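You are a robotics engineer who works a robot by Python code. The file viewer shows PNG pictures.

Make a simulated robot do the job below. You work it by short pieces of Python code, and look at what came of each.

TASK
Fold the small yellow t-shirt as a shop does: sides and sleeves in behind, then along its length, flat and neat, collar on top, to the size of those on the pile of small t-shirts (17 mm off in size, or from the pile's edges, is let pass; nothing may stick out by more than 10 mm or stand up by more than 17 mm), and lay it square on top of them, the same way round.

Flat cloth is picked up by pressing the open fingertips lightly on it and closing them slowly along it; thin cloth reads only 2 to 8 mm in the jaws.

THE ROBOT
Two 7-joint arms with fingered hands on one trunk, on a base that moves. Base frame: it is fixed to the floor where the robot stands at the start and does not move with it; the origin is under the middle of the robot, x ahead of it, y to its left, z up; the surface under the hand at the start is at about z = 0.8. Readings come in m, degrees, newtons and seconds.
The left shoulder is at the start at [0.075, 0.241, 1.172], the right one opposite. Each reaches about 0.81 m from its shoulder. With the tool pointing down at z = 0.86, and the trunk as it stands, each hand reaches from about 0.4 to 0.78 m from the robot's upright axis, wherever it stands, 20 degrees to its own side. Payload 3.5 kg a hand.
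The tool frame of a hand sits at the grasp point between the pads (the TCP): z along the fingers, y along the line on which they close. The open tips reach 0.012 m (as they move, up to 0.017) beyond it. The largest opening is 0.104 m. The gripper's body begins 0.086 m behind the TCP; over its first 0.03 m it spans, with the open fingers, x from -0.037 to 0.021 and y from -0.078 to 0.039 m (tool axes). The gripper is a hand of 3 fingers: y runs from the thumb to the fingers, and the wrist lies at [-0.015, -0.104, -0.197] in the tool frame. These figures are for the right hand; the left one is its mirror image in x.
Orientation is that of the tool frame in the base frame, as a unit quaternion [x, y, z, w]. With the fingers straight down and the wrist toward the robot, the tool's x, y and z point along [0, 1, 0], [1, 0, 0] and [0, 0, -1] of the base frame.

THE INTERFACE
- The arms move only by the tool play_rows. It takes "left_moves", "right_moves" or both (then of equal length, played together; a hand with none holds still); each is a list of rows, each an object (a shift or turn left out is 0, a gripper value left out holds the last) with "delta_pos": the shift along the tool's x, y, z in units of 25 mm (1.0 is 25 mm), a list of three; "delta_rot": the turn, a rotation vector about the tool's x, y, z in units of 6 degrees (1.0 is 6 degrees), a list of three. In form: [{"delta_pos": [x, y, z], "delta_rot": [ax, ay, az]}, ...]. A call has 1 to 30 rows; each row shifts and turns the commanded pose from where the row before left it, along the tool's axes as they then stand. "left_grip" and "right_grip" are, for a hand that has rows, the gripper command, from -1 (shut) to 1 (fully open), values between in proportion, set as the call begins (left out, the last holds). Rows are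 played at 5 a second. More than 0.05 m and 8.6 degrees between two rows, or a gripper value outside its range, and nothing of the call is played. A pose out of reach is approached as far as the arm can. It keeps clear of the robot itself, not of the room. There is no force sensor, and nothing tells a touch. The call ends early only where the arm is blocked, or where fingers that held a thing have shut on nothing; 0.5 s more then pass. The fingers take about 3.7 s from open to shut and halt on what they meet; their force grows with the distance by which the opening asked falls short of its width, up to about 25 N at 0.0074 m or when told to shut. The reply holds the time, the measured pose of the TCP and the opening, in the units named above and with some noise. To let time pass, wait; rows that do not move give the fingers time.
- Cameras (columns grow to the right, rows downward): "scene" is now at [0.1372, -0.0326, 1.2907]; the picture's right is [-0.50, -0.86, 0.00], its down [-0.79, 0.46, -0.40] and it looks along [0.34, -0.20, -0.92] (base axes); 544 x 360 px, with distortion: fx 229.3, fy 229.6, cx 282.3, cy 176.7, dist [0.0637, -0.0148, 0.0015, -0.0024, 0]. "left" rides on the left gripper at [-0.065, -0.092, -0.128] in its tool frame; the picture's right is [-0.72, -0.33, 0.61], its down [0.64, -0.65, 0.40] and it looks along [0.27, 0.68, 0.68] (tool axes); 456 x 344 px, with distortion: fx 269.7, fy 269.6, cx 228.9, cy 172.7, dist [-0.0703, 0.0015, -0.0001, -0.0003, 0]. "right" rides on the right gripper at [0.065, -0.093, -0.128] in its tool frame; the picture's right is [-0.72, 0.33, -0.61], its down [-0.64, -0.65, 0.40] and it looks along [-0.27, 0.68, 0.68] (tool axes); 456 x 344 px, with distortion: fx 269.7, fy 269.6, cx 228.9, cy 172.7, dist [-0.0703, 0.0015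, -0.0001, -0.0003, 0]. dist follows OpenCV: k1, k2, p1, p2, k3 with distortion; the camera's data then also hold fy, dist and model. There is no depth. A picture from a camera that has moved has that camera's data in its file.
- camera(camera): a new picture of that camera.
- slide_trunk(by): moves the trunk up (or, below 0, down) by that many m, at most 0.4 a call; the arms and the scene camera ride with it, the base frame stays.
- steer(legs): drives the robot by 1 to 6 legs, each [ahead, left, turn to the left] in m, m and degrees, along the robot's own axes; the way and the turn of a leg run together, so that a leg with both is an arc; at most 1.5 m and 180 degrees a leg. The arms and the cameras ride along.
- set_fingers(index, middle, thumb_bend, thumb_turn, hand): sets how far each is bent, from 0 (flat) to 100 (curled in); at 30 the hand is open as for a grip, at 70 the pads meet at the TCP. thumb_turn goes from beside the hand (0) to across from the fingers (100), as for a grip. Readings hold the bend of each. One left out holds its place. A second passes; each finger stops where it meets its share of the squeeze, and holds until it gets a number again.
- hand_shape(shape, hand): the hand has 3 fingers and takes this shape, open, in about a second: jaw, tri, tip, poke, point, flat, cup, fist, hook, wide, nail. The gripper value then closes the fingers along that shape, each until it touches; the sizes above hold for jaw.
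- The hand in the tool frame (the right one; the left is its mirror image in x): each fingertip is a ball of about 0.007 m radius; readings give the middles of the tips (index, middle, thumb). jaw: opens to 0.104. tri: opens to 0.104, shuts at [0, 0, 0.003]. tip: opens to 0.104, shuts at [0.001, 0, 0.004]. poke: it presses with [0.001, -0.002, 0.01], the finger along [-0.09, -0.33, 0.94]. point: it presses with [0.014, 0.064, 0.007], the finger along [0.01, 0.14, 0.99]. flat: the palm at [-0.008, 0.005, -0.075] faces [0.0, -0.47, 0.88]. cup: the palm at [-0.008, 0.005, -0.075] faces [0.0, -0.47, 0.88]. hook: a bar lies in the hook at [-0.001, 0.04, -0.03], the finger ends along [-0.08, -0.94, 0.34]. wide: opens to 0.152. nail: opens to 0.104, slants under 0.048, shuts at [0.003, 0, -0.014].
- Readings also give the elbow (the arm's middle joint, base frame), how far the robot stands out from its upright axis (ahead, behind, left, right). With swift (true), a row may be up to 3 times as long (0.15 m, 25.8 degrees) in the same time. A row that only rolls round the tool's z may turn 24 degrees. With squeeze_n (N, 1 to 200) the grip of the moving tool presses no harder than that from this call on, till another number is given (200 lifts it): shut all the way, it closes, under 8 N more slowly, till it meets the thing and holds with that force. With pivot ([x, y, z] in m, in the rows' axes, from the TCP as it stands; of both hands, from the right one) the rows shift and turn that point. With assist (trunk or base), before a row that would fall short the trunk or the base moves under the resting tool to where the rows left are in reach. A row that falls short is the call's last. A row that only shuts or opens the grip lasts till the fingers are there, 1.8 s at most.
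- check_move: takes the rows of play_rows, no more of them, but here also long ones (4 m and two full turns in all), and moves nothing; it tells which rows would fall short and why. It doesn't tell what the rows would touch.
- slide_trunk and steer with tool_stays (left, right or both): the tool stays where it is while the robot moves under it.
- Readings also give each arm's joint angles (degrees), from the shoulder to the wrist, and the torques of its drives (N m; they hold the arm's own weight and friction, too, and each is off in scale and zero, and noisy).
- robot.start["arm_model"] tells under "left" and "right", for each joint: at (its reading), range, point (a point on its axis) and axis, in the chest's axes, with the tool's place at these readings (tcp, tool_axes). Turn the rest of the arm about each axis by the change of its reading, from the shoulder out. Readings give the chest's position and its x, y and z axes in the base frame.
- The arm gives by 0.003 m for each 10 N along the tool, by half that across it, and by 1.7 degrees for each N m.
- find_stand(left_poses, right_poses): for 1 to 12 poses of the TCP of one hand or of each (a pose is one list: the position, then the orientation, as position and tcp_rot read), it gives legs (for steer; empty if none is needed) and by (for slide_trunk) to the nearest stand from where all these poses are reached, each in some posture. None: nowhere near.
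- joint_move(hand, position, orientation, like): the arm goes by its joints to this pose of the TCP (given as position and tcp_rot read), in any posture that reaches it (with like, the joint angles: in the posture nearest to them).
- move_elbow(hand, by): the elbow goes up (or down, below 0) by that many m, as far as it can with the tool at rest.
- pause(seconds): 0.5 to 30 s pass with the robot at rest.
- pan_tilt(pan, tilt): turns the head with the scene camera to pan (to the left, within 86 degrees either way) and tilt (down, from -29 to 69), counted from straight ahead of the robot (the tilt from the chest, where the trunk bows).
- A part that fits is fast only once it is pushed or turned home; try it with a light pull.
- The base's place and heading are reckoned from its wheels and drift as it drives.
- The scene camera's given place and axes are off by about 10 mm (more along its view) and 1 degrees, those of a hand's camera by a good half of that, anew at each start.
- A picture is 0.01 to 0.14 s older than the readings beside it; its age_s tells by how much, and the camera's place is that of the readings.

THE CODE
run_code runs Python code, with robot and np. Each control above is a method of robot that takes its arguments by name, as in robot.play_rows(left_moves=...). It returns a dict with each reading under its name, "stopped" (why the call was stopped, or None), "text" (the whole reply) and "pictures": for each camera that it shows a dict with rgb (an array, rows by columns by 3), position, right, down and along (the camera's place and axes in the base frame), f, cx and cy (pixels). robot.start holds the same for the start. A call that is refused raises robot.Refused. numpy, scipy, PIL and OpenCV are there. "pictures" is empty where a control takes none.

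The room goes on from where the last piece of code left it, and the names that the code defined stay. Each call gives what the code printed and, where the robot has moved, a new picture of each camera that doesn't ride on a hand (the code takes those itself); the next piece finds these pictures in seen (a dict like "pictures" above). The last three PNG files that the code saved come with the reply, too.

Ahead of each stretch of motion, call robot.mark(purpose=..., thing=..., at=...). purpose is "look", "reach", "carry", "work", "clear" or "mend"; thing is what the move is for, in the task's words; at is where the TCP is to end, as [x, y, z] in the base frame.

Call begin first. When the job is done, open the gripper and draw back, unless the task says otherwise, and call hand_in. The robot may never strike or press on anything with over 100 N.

Request:
begin()

```text
The code runs in /workdir/runs/start0.
t: 0.0
left_position: [0.5204, 0.0055, 1.1133]
left_tcp_rot: [0.707, 0.707, 0.0, 0.0]
left_gripper_width: 0.1037
left_shape: jaw
left_bend: [30.0, 30.0, 30.0, 97.0]
left_fingertips: [[-0.006, 0.0573, 0.0041], [0.0111, 0.0591, 0.0042], [0.0003, -0.0589, 0.0018]]
left_joint angles: [110.5, 14.1, -77.5, 96.7, 66.1, -98.2, 78.2]
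left_joint torques: [7.53, -0.44, 8.55, -1.43, -0.57, 0.31, 0.21]
left_elbow: [0.367, 0.287, 1.239]
right_position: [0.4138, -0.3877, 1.0553]
right_tcp_rot: [0.706, 0.708, -0.001, 0.001]
right_gripper_width: 0.1037
right_shape: jaw
right_bend: [30.0, 30.0, 30.0, 97.0]
right_fingertips: [[0.0062, 0.0576, 0.0028], [-0.011, 0.0588, 0.0041], [-0.0002, -0.0581, 0.0019]]
right_joint angles: [15.4, 75.1, 21.1, 130.4, 73.6, -90.7, 33.6]
right_joint torques: [6.01, 9.95, 4.3, -0.09, -0.3, 0.57, -0.03]
right_elbow: [0.109, -0.535, 1.108]
trunk travel left (down, up): [-0.269, 0.485]
robot x, y, heading: [0.0026, 0.004, -0.0]
stands out: [0.6, 0.24, 0.35, 0.61]
chest position: [0.0553, -0.0, 1.1749]
chest axes: [[0.9881, 0.0, -0.1536], [0.0, 1.0, 0.0], [0.1536, 0.0, 0.9881]]
head pan, tilt: [-30.3, 66.6]
at 0 s; pictures: scene
```

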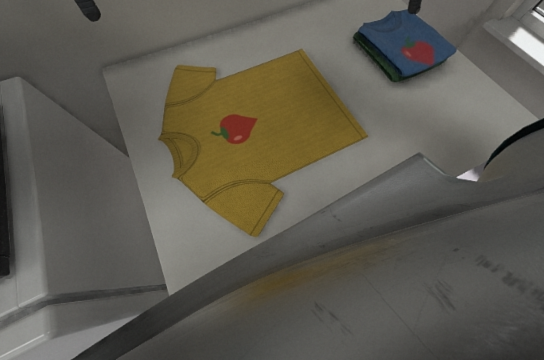

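```python
import cv2, json
from PIL import Image
print({k:(v if k not in('pictures','text','arm_model') else None) for k,v in robot.start.items()})
P={}
for c in ['scene','left','right']:
    r=robot.camera(camera=c)
    p=r['pictures'][c]; P[c]=p
    print(c,{k:v for k,v in p.items() if k!='rgb'})
    im=Image.fromarray(p['rgb']); im=im.resize((im.width*3,im.height*3),Image.BICUBIC); im.save(f'{c}0.png')
print(robot.start['arm_model'])
```

```text
{'stopped': None, 'text': None, 't': 0.0, 'left_position': [0.5204, 0.0055, 1.1133], 'left_tcp_rot': [0.707, 0.707, 0.0, 0.0], 'left_gripper_width': 0.1037, 'left_shape': 'jaw', 'left_bend': [30.0, 30.0, 30.0, 97.0], 'left_fingertips': [[-0.006, 0.0573, 0.0041], [0.0111, 0.0591, 0.0042], [0.0003, -0.0589, 0.0018]], 'left_joint angles': [110.5, 14.1, -77.5, 96.7, 66.1, -98.2, 78.2], 'left_joint torques': [7.53, -0.44, 8.55, -1.43, -0.57, 0.31, 0.21], 'left_elbow': [0.367, 0.287, 1.239], 'right_position': [0.4138, -0.3877, 1.0553], 'right_tcp_rot': [0.706, 0.708, -0.001, 0.001], 'right_gripper_width': 0.1037, 'right_shape': 'jaw', 'right_bend': [30.0, 30.0, 30.0, 97.0], 'right_fingertips': [[0.0062, 0.0576, 0.0028], [-0.011, 0.0588, 0.0041], [-0.0002, -0.0581, 0.0019]], 'right_joint angles': [15.4, 75.1, 21.1, 130.4, 73.6, -90.7, 33.6], 'right_joint torques': [6.01, 9.95, 4.3, -0.09, -0.3, 0.57, -0.03], 'right_elbow': [0.109, -0.535, 1.108], 'trunk travel left (down, up)': [-0.269, 0.485], 'robot x, y, heading': [0.0026, 0.004, -0.0], 'stands out': [0.6, 0.24, 0.35, 0.61], 'chest position': [0.0553, -0.0, 1.1749], 'chest axes': [[0.9881, 0.0, -0.1536], [0.0, 1.0, 0.0], [0.1536, 0.0, 0.9881]], 'head pan, tilt': [-30.3, 66.6], 'pictures': None, 'arm_model': None}
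scene {'position': array([ 0.1372, -0.0326,  1.2907]), 'right': array([-0.5049, -0.8632,  0.    ]), 'down': array([-0.7919,  0.4632, -0.3979]), 'along': array([ 0.3434, -0.2009, -0.9174]), 'f': 229.3, 'cx': 282.3, 'cy': 176.7, 'fy': 229.6, 'dist': array([ 0.0637, -0.0148,  0.0015, -0.0024,  0.    ]), 'model': 'radial', 'age_s': 0.043}
left {'position': array([ 0.4282, -0.0599,  1.2413]), 'right': array([-0.3248, -0.7207, -0.6125]), 'down': array([-0.6546,  0.6387, -0.4043]), 'along': array([ 0.6826,  0.2696, -0.6792]), 'f': 269.7, 'cx': 228.9, 'cy': 172.7, 'fy': 269.6, 'dist': array([-0.0703,  0.0015, -0.0001, -0.0003,  0.    ]), 'model': 'radial', 'age_s': 0.025}
right {'position': array([ 0.3205, -0.3226,  1.1833]), 'right': array([ 0.3293, -0.7161,  0.6154]), 'down': array([-0.6498, -0.6448, -0.4025]), 'along': array([ 0.685 , -0.2674, -0.6777]), 'f': 269.7, 'cx': 228.9, 'cy': 172.7, 'fy': 269.6, 'dist': array([-0.0703,  0.0015, -0.0001, -0.0003,  0.    ]), 'model': 'radial', 'age_s': 0.027}
{'left': {'at': [110.51, 14.06, -77.49, 96.69, 66.12, -98.17, 78.22], 'range': [[-66.0, 170.0], [-23.0, 147.0], [-147.0, 147.0], [2.0, 144.0], [-164.0, 164.0], [-115.0, 115.0], [-172.0, 172.0]], 'point': [[0.02, 0.1735, 0.0], [0.02, 0.2405, 0.0], [0.1022, 0.2625, 0.0308], [0.2982, 0.2866, 0.1107], [0.3281, 0.204, 0.1432], [0.3356, 0.0206, 0.1894], [0.375, 0.0206, 0.1511]], 'axis': [[0.0, -1.0, 0.0], [-0.3504, 0.0, 0.9366], [-0.9086, -0.2429, -0.3399], [0.3913, -0.2101, -0.8959], [-0.0394, 0.9689, -0.2444], [-0.6822, -0.2048, -0.7019], [-0.7171, 0.0, 0.697]], 'slides': [False, False, False, False, False, False, False], 'tcp': [0.469, 0.0055, 0.0105], 'tool_axes': [[-0.0005, 1.0, -0.0005], [0.9882, 0.0005, 0.1532], [0.1532, -0.0004, -0.9882]]}, 'right': {'at': [15.42, 75.08, 21.07,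 130.44, 73.64, -90.71, 33.62], 'range': [[-66.0, 170.0], [-23.0, 147.0], [-147.0, 147.0], [2.0, 144.0], [-164.0, 164.0], [-115.0, 115.0], [-172.0, 172.0]], 'point': [[0.02, -0.1735, 0.0], [0.02, -0.2405, 0.0], [0.0262, -0.328, -0.0225], [0.0638, -0.5346, -0.0581], [0.1312, -0.5079, 0.0012], [0.2391, -0.4026, 0.1157], [0.2785, -0.4026, 0.0774]], 'axis': [[0.0, -1.0, 0.0], [-0.964, 0.0, -0.2659], [0.0685, -0.9663, -0.2483], [-0.5863, -0.2403, 0.7736], [0.57, 0.5562, 0.6048], [0.3872, -0.831, 0.3994], [0.7176, -0.0004, -0.6965]], 'slides': [False, False, False, False, False, False, False], 'tcp': [0.3726, -0.3877, -0.0632], 'tool_axes': [[-0.0019, 1.0, -0.0026], [0.9881, 0.0023, 0.1539], [0.1539, -0.0022, -0.9881]]}}
at 0 s; pictures: scene0.png, left0.png, right0.png
```

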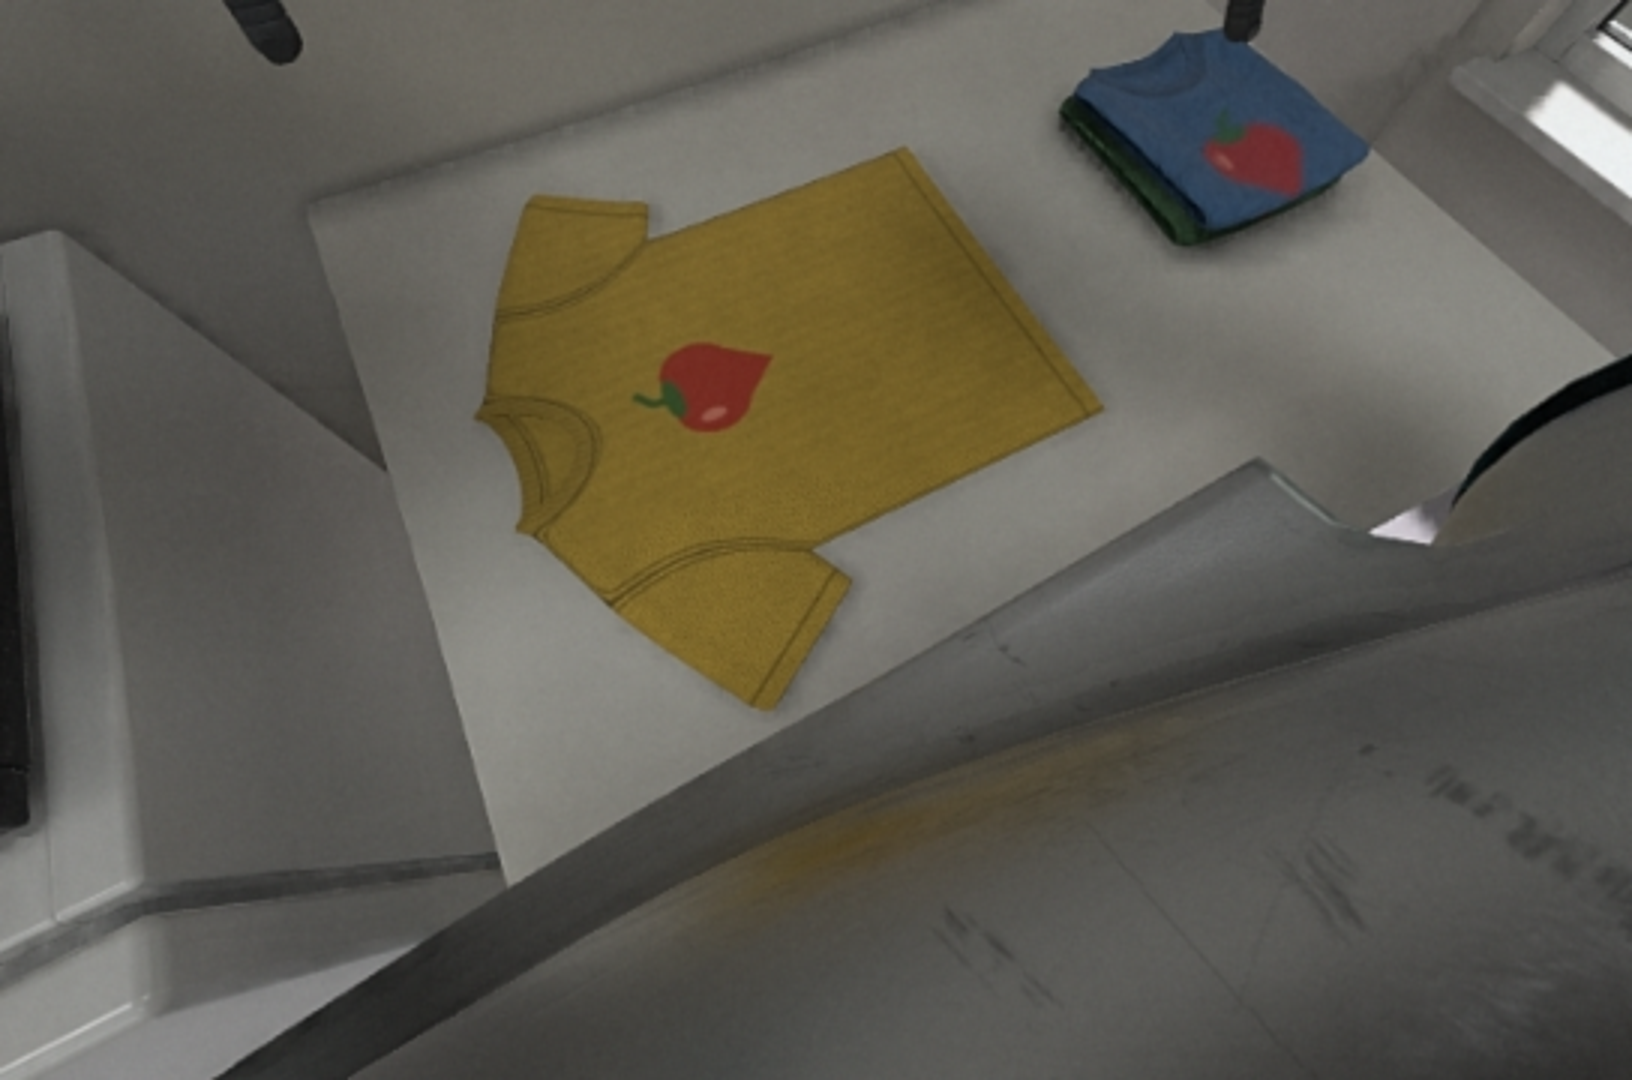

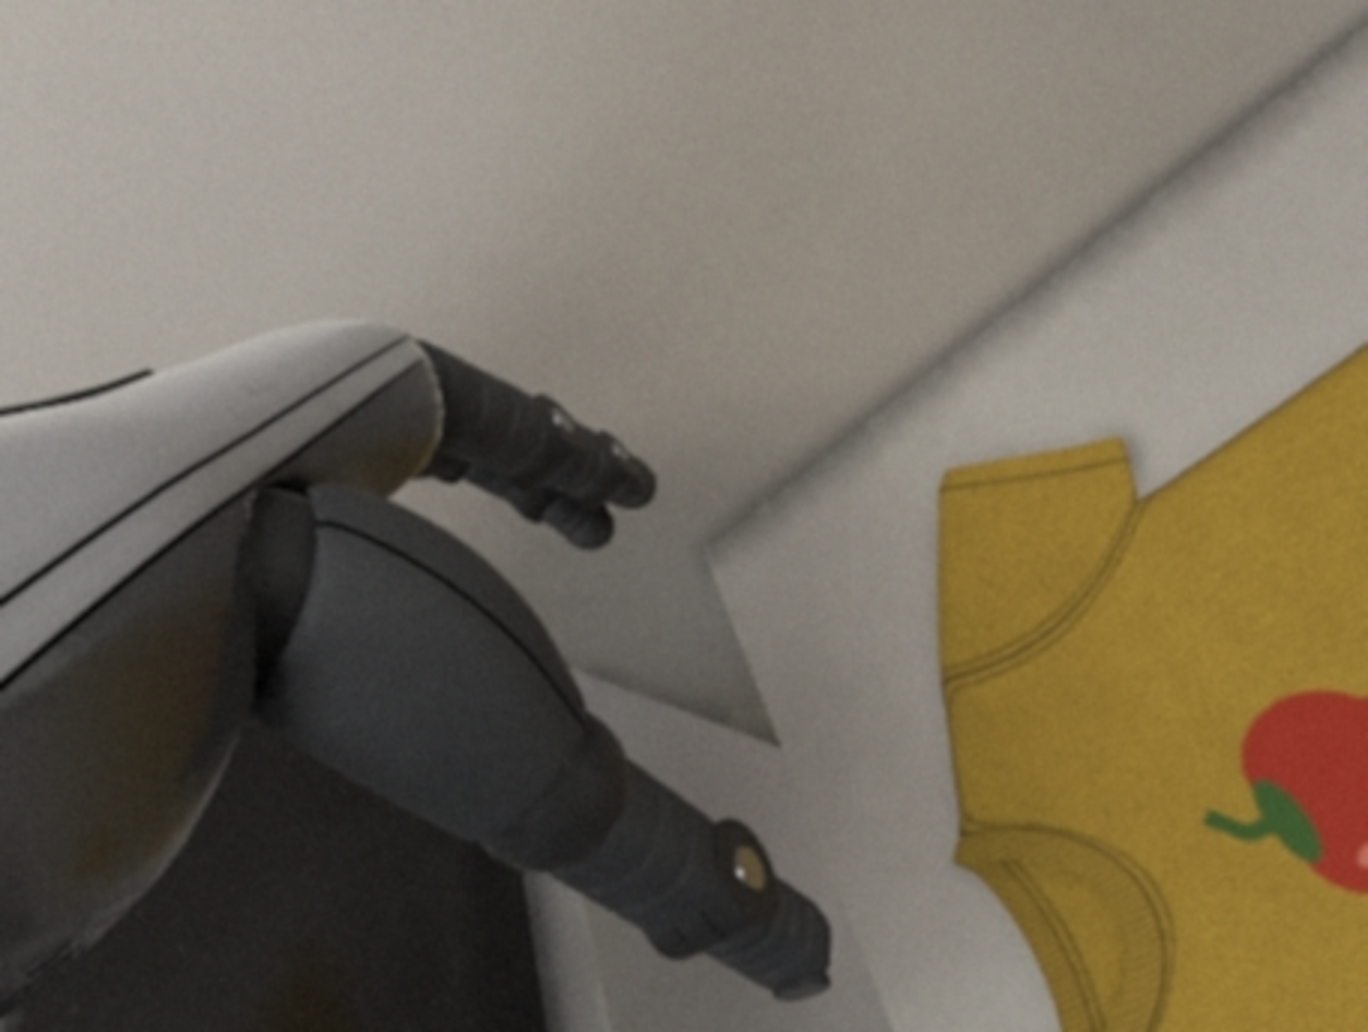

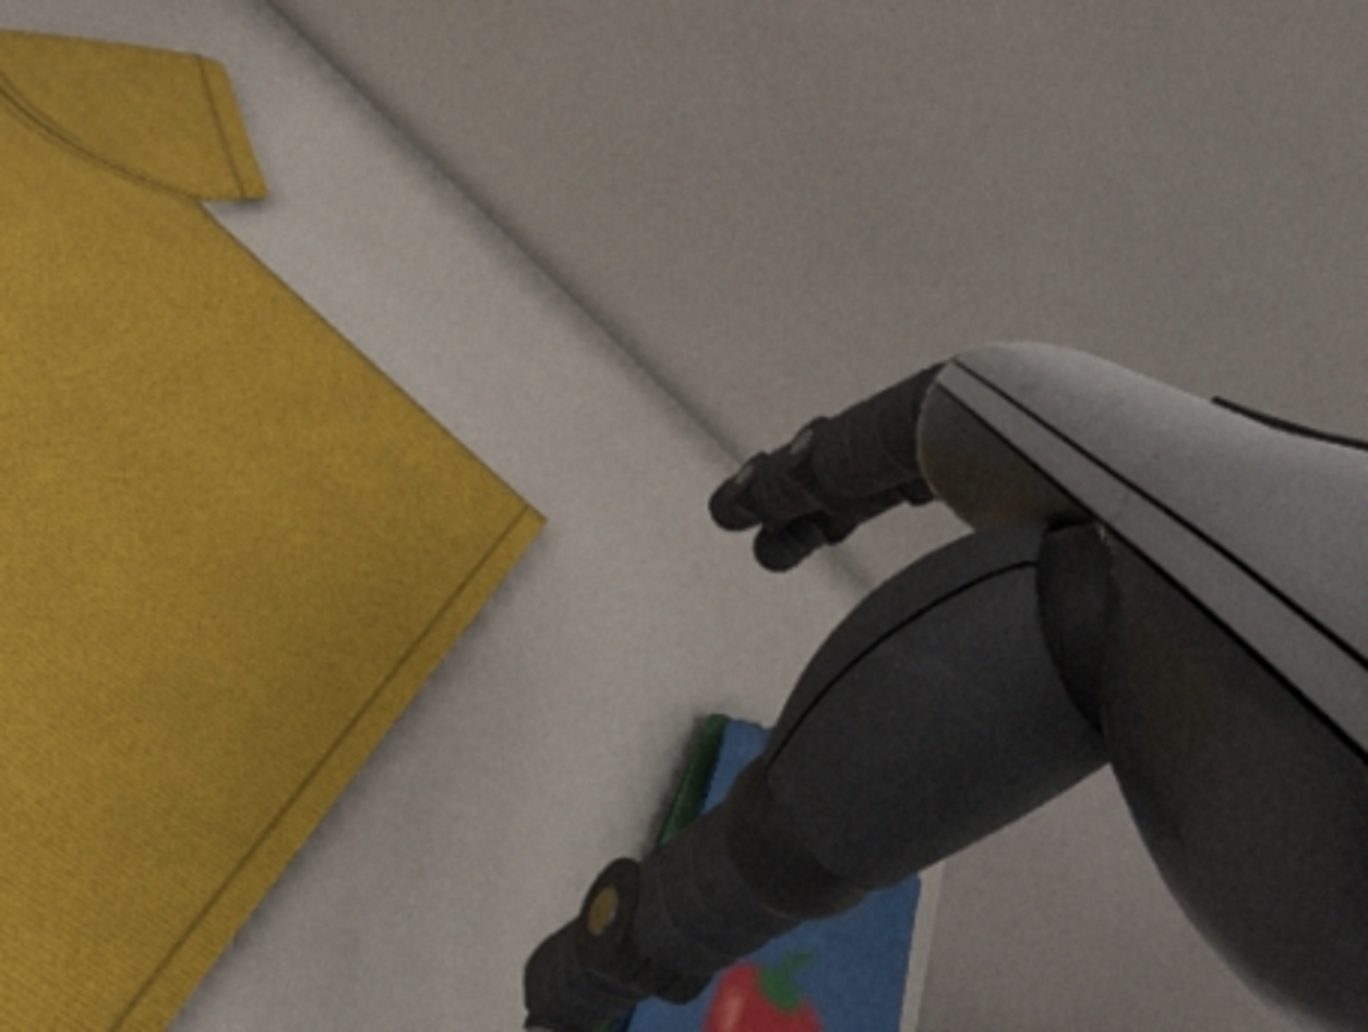

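```python
def K(p): return np.array([[p['f'],0,p['cx']],[0,p.get('fy',p['f']),p['cy']],[0,0,1.]])
def Rm(p):
    R=np.array([p['right'],p['down'],p['along']],float)
    U,S,Vt=np.linalg.svd(R); return U@Vt
def ray(p,uv):
    n=cv2.undistortPoints(np.array([[uv]],float),K(p),np.array(p['dist'],float))[0,0]
    d=Rm(p).T@np.array([n[0],n[1],1.]); return np.array(p['position'],float),d/np.linalg.norm(d)
def hit(p,uv,z):
    o,d=ray(p,uv); return o+d*(z-o[2])/d[2]
def proj(p,X):
    X=np.asarray(X,float).reshape(-1,3); c=(X-p['position'])@Rm(p).T
    x=c[:,0]/c[:,2]; y=c[:,1]/c[:,2]; k1,k2,p1,p2,k3=p['dist']; r2=x*x+y*y
    f=1+k1*r2+k2*r2**2+k3*r2**3
    xd=x*f+2*p1*x*y+p2*(r2+2*x*x); yd=y*f+p1*(r2+2*y*y)+2*p2*x*y
    uv=np.stack([p['f']*xd+p['cx'],p.get('fy',p['f'])*yd+p['cy']],1)
    uv[(c[:,2]<=0.01)|(r2>2.6)]=-1e4
    return uv
def tri(obs):
    A=np.zeros((3,3));b=np.zeros(3);rs=[]
    for p,uv in obs:
        o,d=ray(p,uv);M=np.eye(3)-np.outer(d,d);A+=M;b+=M@o;rs.append((o,M))
    X=np.linalg.solve(A,b); return X,[round(float(np.linalg.norm(M@(X-o))),4) for o,M in rs]
def ortho(p,z,name=None,xr=(0.1,0.8),yr=(-0.75,0.3),s=1400,grid=0.05,gain=1.5,pts=()):
    xs=np.arange(xr[1],xr[0],-1/s); ys=np.arange(yr[1],yr[0],-1/s)
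    Y,X=np.meshgrid(ys,xs); W=np.stack([X,Y,np.full_like(X,z)],-1)
    uv=proj(p,W.reshape(-1,3)).reshape(*X.shape,2).astype(np.float32)
    im=cv2.remap(np.ascontiguousarray(p['rgb']),uv[...,0],uv[...,1],cv2.INTER_CUBIC)
    im=np.clip(im*float(gain),0,255).astype(np.uint8)
    if grid:
        ov=im.copy()
        for x in np.arange(np.ceil(xr[0]/grid)*grid,xr[1],grid):
            r=int(round((xr[1]-x)*s)); cv2.line(ov,(0,r),(im.shape[1],r),(0,255,255),1); cv2.putText(im,f'{x:.2f}',(2,r-2),0,0.45,(255,255,255),1);cv2.putText(ov,f'{x:.2f}',(2,r-2),0,0.45,(255,255,255),1)
        for y in np.arange(np.ceil(yr[0]/grid)*grid,yr[1],grid):
            c=int(round((yr[1]-y)*s)); cv2.line(ov,(c,0),(c,im.shape[0]),(0,255,255),1); cv2.putText(im,f'{y:.2f}',(c+2,12),0,0.45,(255,255,255),1);cv2.putText(ov,f'{y:.2f}',(c+2,12),0,0.45,(255,255,255),1)
        im=cv2.addWeighted(im,0.7,ov,0.3,0)
    for q in pts:
        cv2.circle(im,(int((yr[1]-q[1])*s),int((xr[1]-q[0])*s)),3,(255,0,255),-1)
    if name: Image.fromarray(im).save(name)
    return im
def f3(u,v): return ((u+0.5)/3-0.5,(v+0.5)/3-0.5)
S,L,Rr=P['scene'],P['left'],P['right']
print('hem far',tri([(S,f3(906,147)),(Rr,f3(546,519))]))
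print('armpit far',tri([(S,f3(648,240)),(Rr,f3(201,202)),(L,f3(1139,503))]))
print('armpit far LR',tri([(Rr,f3(201,202)),(L,f3(1139,503))]))
print('sleeve far lo',tri([(S,f3(648,204)),(Rr,f3(268,196)),(L,f3(1121,437))]))
print('sleeve far lo LR',tri([(Rr,f3(268,196)),(L,f3(1121,437))]))
print('collar far',tri([(S,f3(474,415)),(L,f3(954,860))]))
print('stem',tri([(S,f3(634,398)),(L,f3(1206,818))]))
print('table corner',tri([(S,f3(308,208)),(L,f3(703,548))]))
ortho(S,0.8,'o.png')
```

```text
hem far (array([ 0.61909469, -0.3856491 ,  0.82221394]), [0.0085, 0.0085])
armpit far (array([ 0.64799109, -0.12812207,  0.80461347]), [0.0123, 0.0114, 0.0022])
armpit far LR (array([ 0.65245895, -0.1274828 ,  0.78667045]), [0.003, 0.003])
sleeve far lo (array([ 0.68267782, -0.14561806,  0.80900588]), [0.0125, 0.0126, 0.0007])
sleeve far lo LR (array([ 0.68737991, -0.14584936,  0.79237688]), [0.0048, 0.0048])
collar far (array([0.54404819, 0.06334332, 0.82292091]), [0.0037, 0.0037])
stem (array([ 0.50013614, -0.0471887 ,  0.8213211 ]), [0.0012, 0.0012])
table corner (array([0.82245989, 0.11351175, 0.81912125]), [0.0061, 0.0061])
at 0 s; pictures: o.png
```

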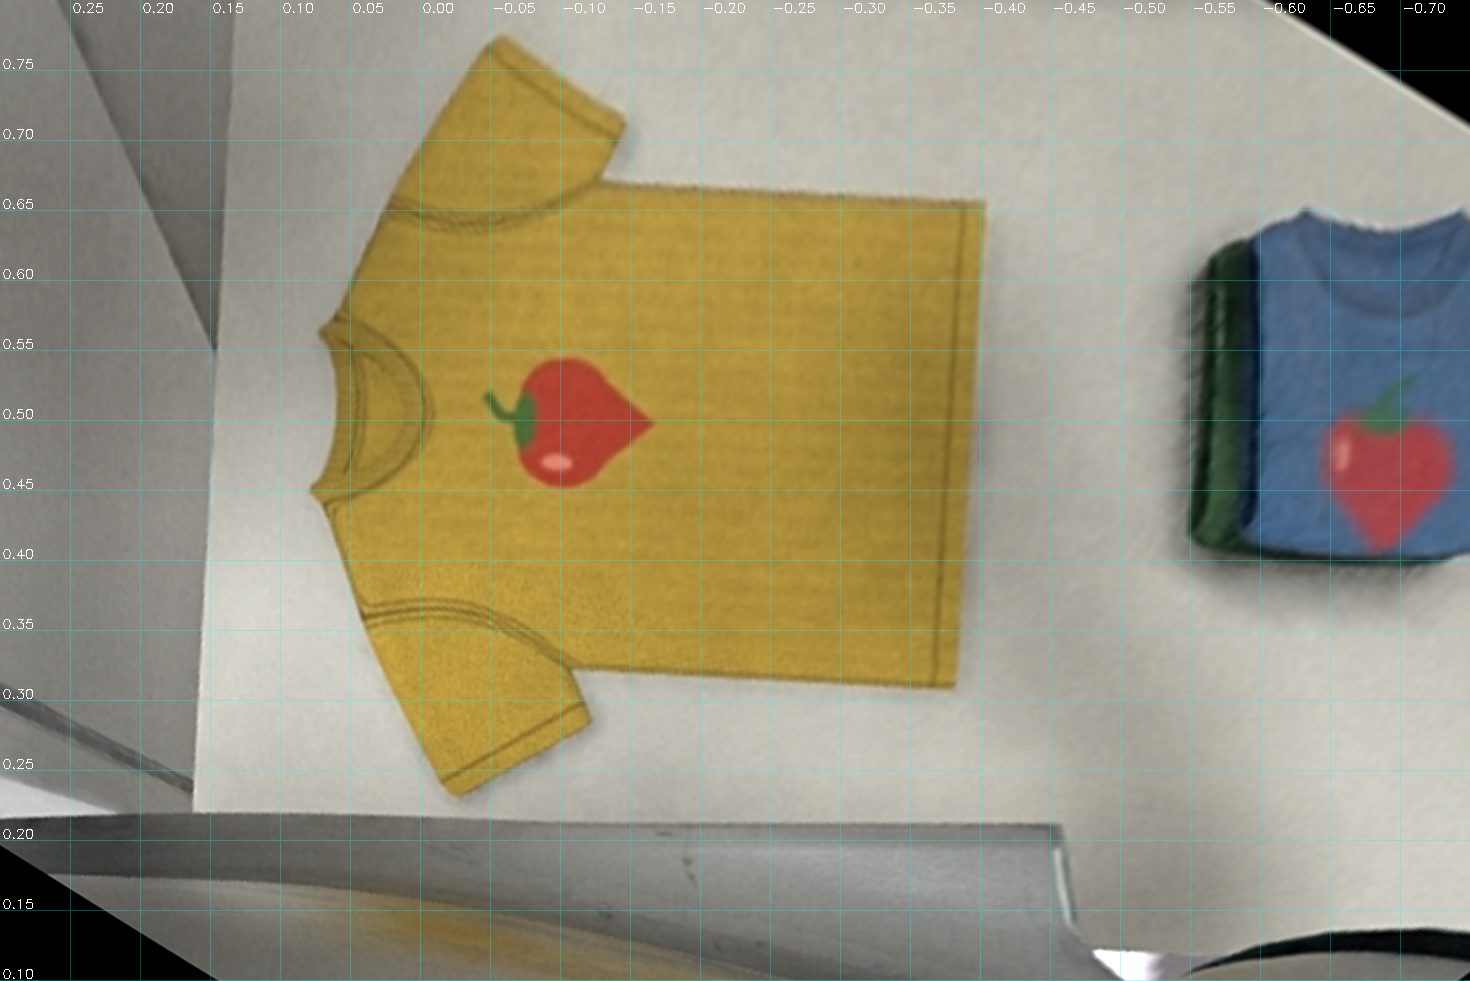

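```python
ortho(S,0.8,'o.png',xr=(0.05,0.95),yr=(-1.0,0.3),s=1100)
ortho(L,0.8,'ol.png',xr=(0.2,0.95),yr=(-0.7,0.3),s=1100)
ortho(Rr,0.8,'or.png',xr=(0.2,0.95),yr=(-0.9,0.1),s=1100)
```

```text
at 0 s; pictures: o.png, ol.png, or.png
```

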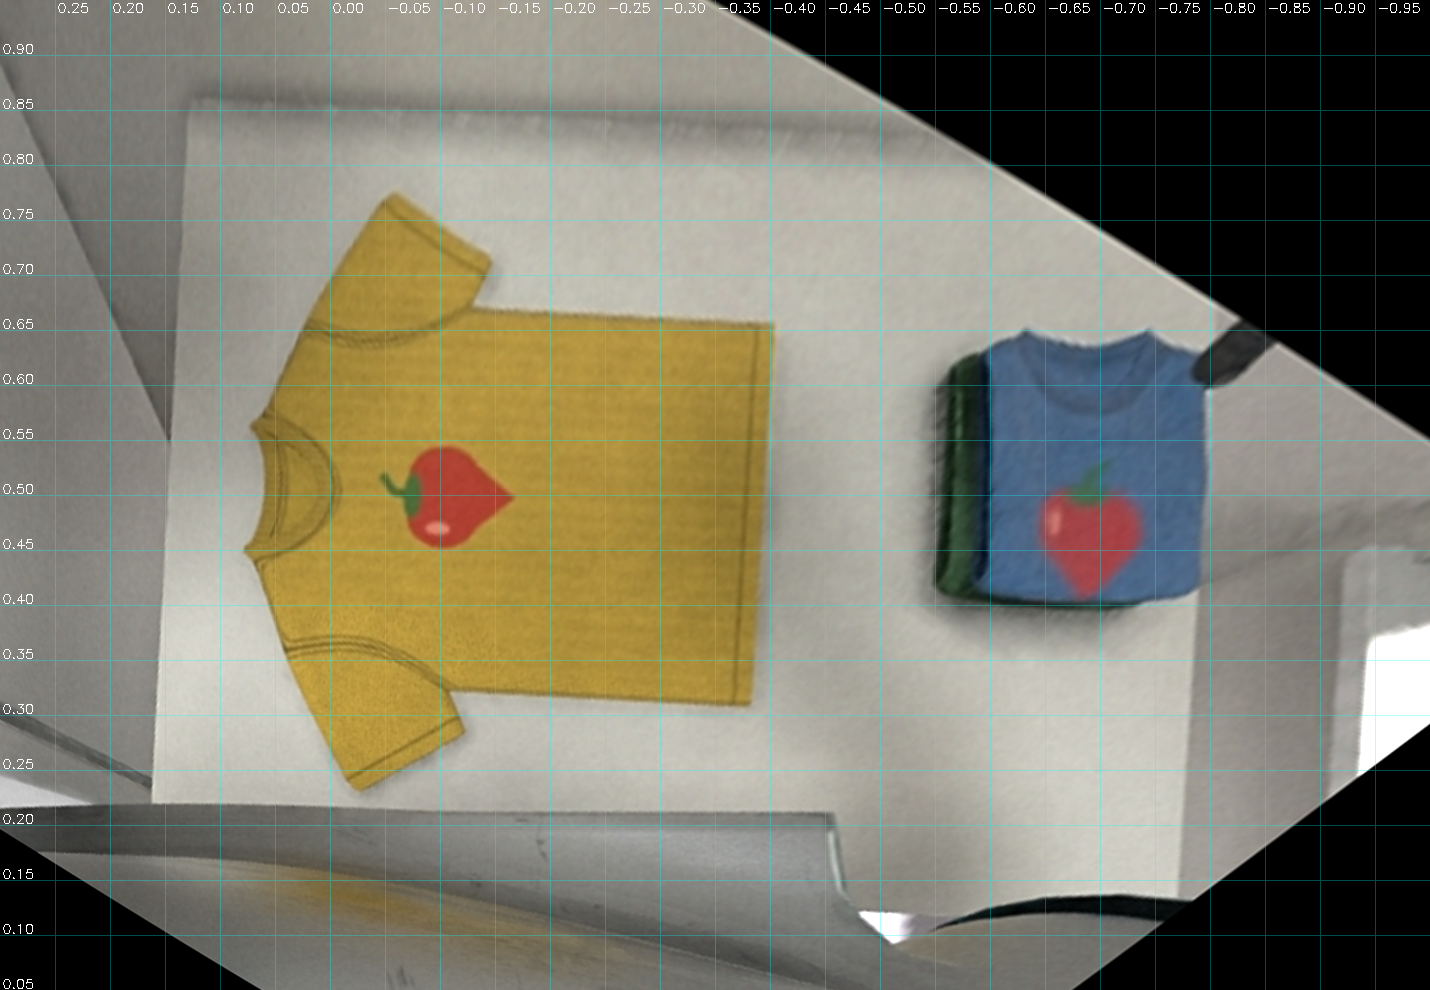

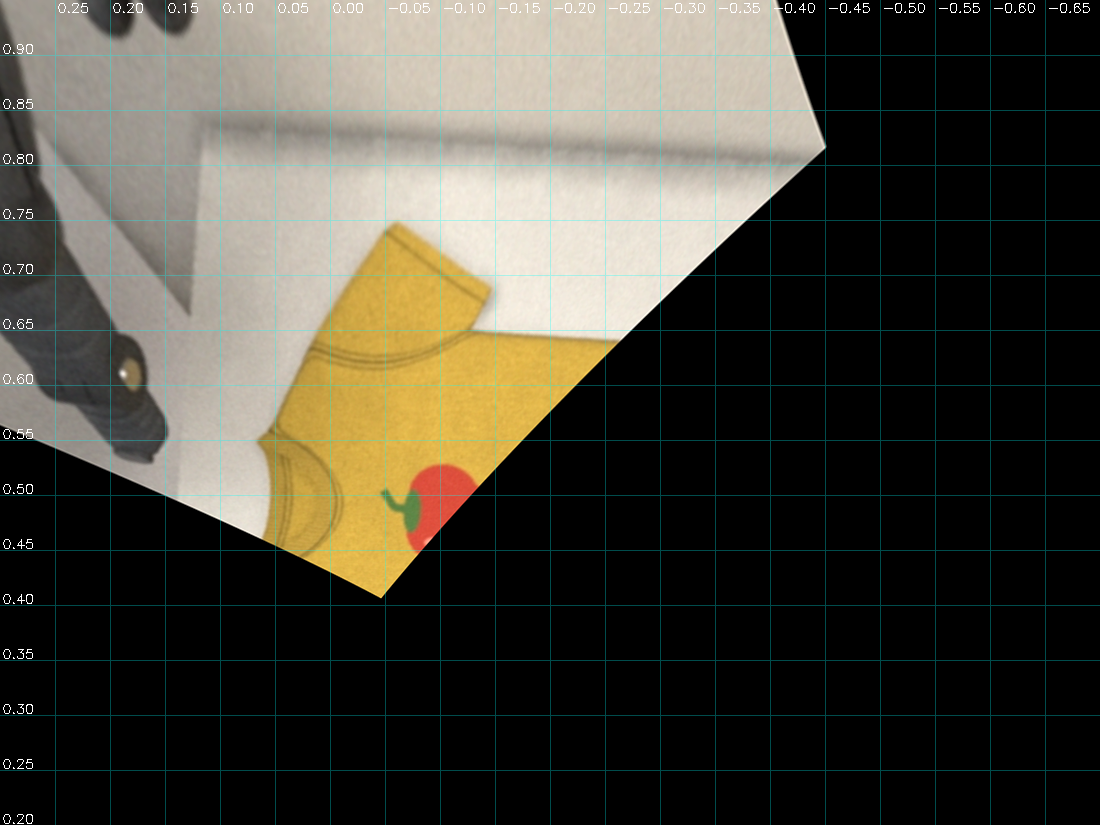

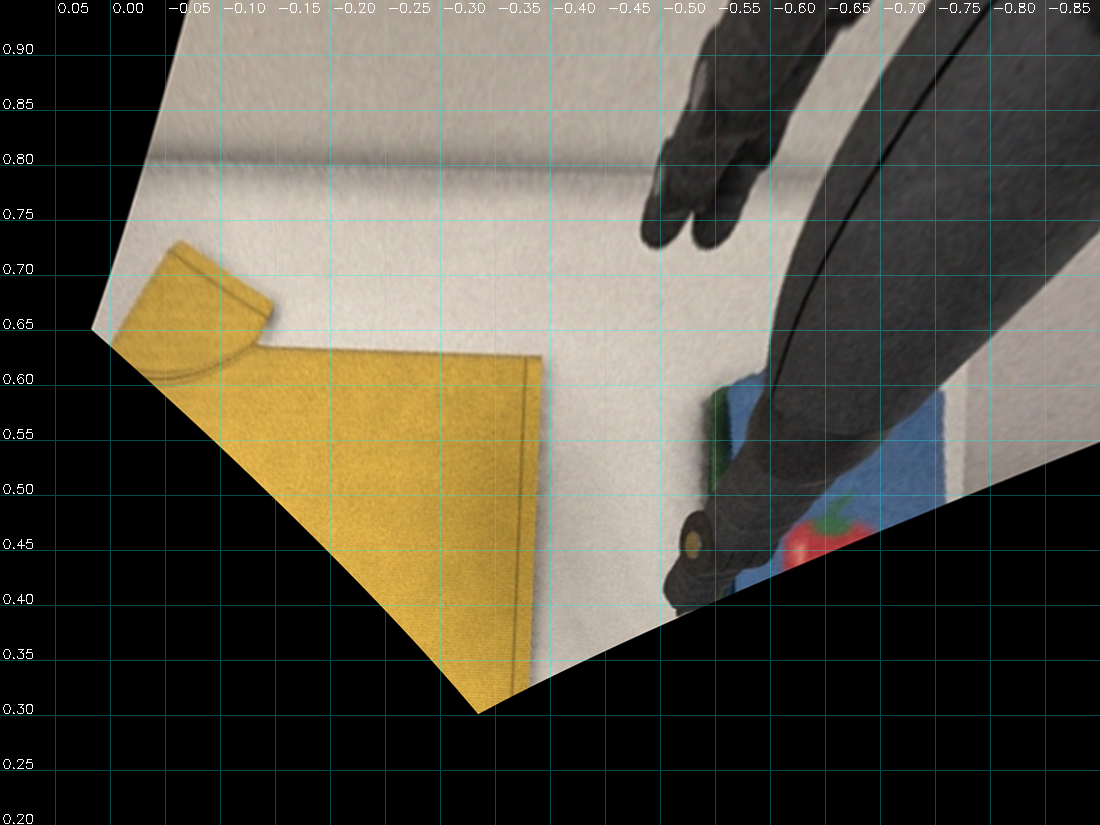

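```python
LOG=[]  # (cam, picture, readings)
def snap(c,name=None,k=3):
    r=robot.camera(camera=c); p=r['pictures'][c]; LOG.append((c,p,{a:b for a,b in r.items() if a not in('pictures','text')}))
    if name:
        im=Image.fromarray(p['rgb']); im.resize((im.width*k,im.height*k),Image.BICUBIC).save(name)
    return p
def avg(c,n=6):
    ps=[robot.camera(camera=c)['pictures'][c] for i in range(n)]
    p=dict(ps[-1]); p['rgb']=np.round(np.mean([q['rgb'].astype(float) for q in ps],0)).astype(np.uint8)
    for k in('position','right','down','along'): p[k]=np.mean([q[k] for q in ps],0)
    return p
def show(p,name,k=3,box=None,gain=1.4):
    a=np.clip(p['rgb']*float(gain),0,255).astype(np.uint8)
    if box: a=a[box[1]:box[3],box[0]:box[2]]
    Image.fromarray(cv2.resize(a,None,fx=k,fy=k,interpolation=cv2.INTER_CUBIC)).save(name)
S0=avg('scene');L0=avg('left');R0=avg('right')
robot.mark(purpose='look',thing='room above the table and beside the pile',at=[0.4138,-0.3877,1.0553])
r=robot.pan_tilt(pan=-38,tilt=22)
print(r['text'])
S1=avg('scene'); show(S1,'s1.png')
```

```text
t: 1.5
left_position: [0.5204, 0.0055, 1.1133]
left_tcp_rot: [0.707, 0.707, 0.0, 0.0]
left_gripper_width: 0.1037
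left_shape: jaw
left_bend: [30.0, 30.0, 30.0, 97.0]
left_fingertips: [[-0.006, 0.0573, 0.0041], [0.0111, 0.0591, 0.0042], [0.0003, -0.0589, 0.0018]]
left_joint angles: [110.5, 14.1, -77.5, 96.7, 66.1, -98.2, 78.2]
left_joint torques: [7.58, -0.51, 8.67, -1.78, -0.58, 0.29, 0.18]
left_elbow: [0.367, 0.287, 1.239]
right_position: [0.4138, -0.3877, 1.0553]
right_tcp_rot: [0.706, 0.708, -0.001, 0.001]
right_gripper_width: 0.1037
right_shape: jaw
right_bend: [30.0, 30.0, 30.0, 97.0]
right_fingertips: [[0.0062, 0.0576, 0.0028], [-0.011, 0.0588, 0.0041], [-0.0002, -0.0581, 0.0019]]
right_joint angles: [15.4, 75.1, 21.1, 130.4, 73.6, -90.7, 33.6]
right_joint torques: [5.98, 10.01, 4.29, -0.14, -0.28, 0.57, -0.05]
right_elbow: [0.109, -0.535, 1.108]
trunk travel left (down, up): [-0.269, 0.485]
robot x, y, heading: [0.0026, 0.004, -0.0]
stands out: [0.6, 0.24, 0.35, 0.61]
chest position: [0.0553, -0.0, 1.1749]
chest axes: [[0.9881, 0.0, -0.1536], [0.0, 1.0, 0.0], [0.1536, 0.0, 0.9881]]
head pan, tilt: [-38.1, 21.9]
at 2 s; pictures: scene, s1.png
```

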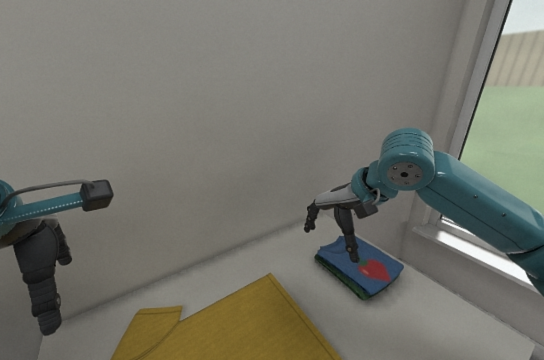

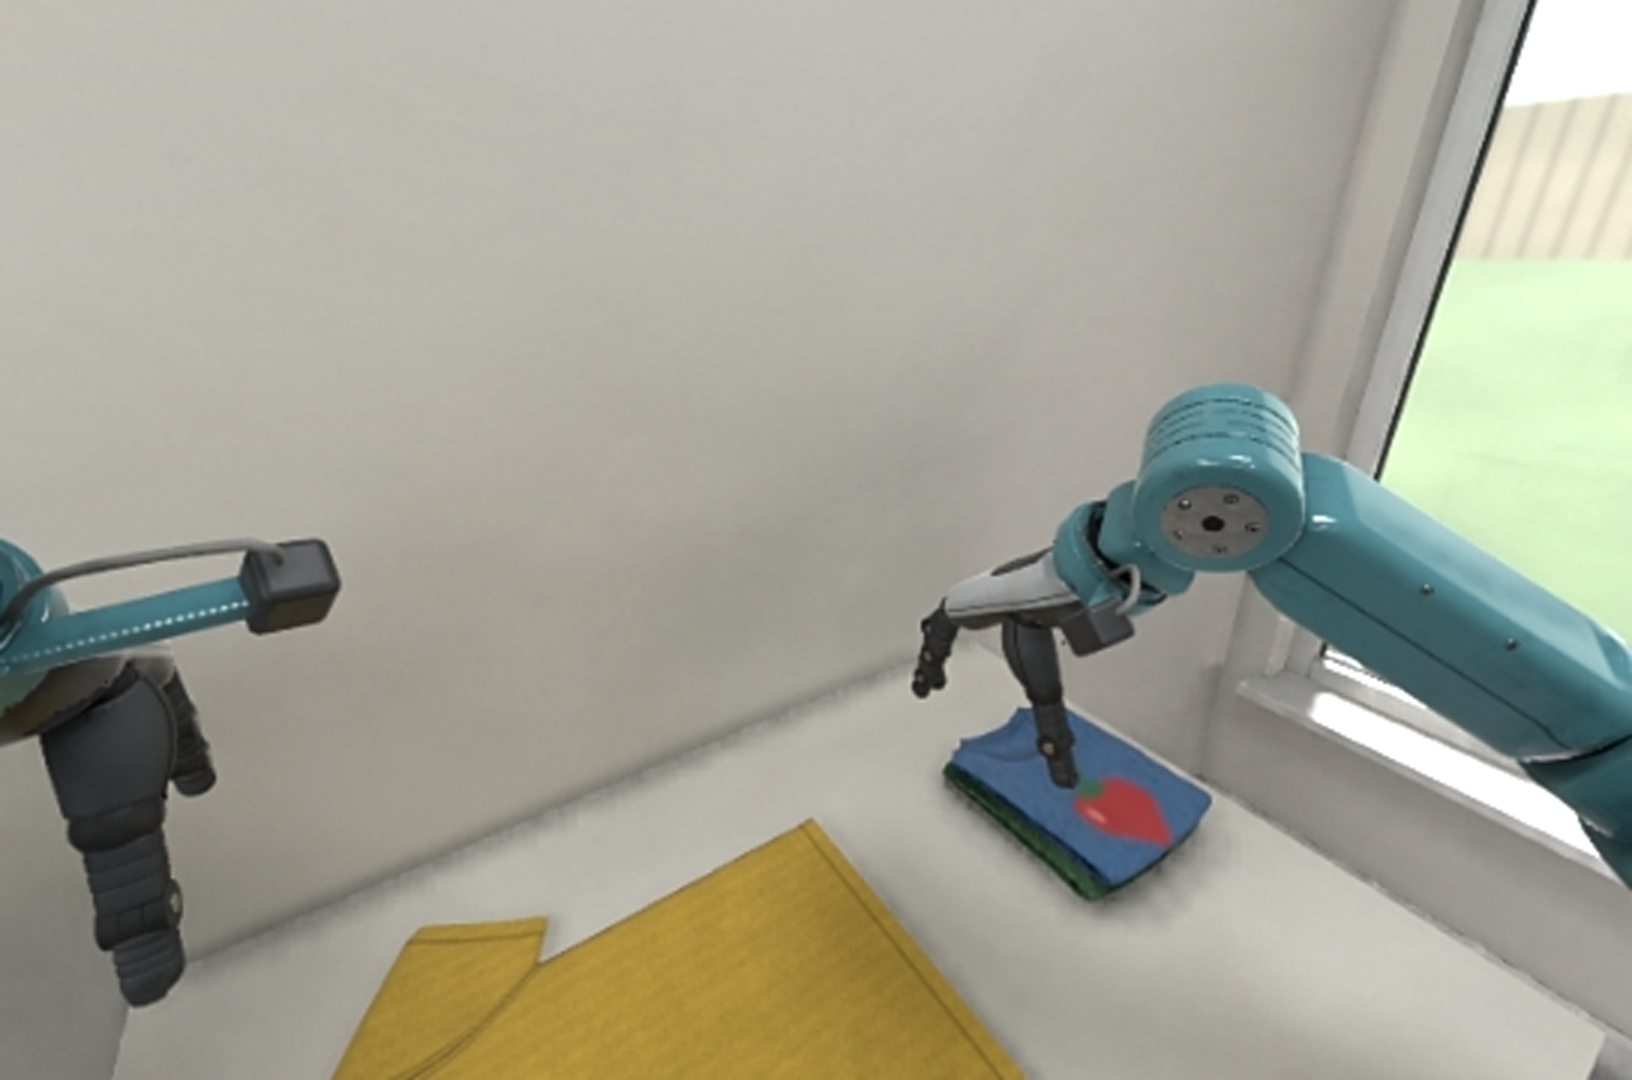

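```python
robot.mark(purpose='look',thing='small yellow t-shirt',at=[0.4138,-0.3877,1.0553])
r=robot.pan_tilt(pan=-18,tilt=52)
S2=avg('scene'); show(S2,'s2.png')
for p in (S0,S1,S2): print({k:np.round(p[k],4).tolist() for k in('position','right','down','along')})
ortho(S1,0.8,'o1.png',xr=(0.05,0.95),yr=(-1.0,0.3),s=1100)
ortho(S2,0.8,'o2.png',xr=(0.05,0.95),yr=(-1.0,0.3),s=1100)
```

```text
{'position': [0.1372, -0.0326, 1.2907], 'right': [-0.5049, -0.8632, 0.0], 'down': [-0.7919, 0.4632, -0.3979], 'along': [0.3434, -0.2009, -0.9174]}
{'position': [0.1654, -0.0658, 1.3611], 'right': [-0.6168, -0.7871, 0.0], 'down': [-0.2941, 0.2304, -0.9276], 'along': [0.7301, -0.5721, -0.3736]}
{'position': [0.1616, -0.0261, 1.3098], 'right': [-0.3101, -0.9507, 0.0], 'down': [-0.7487, 0.2442, -0.6163], 'along': [0.586, -0.1911, -0.7875]}
at 3 s; pictures: scene, s2.png, o1.png, o2.png
```

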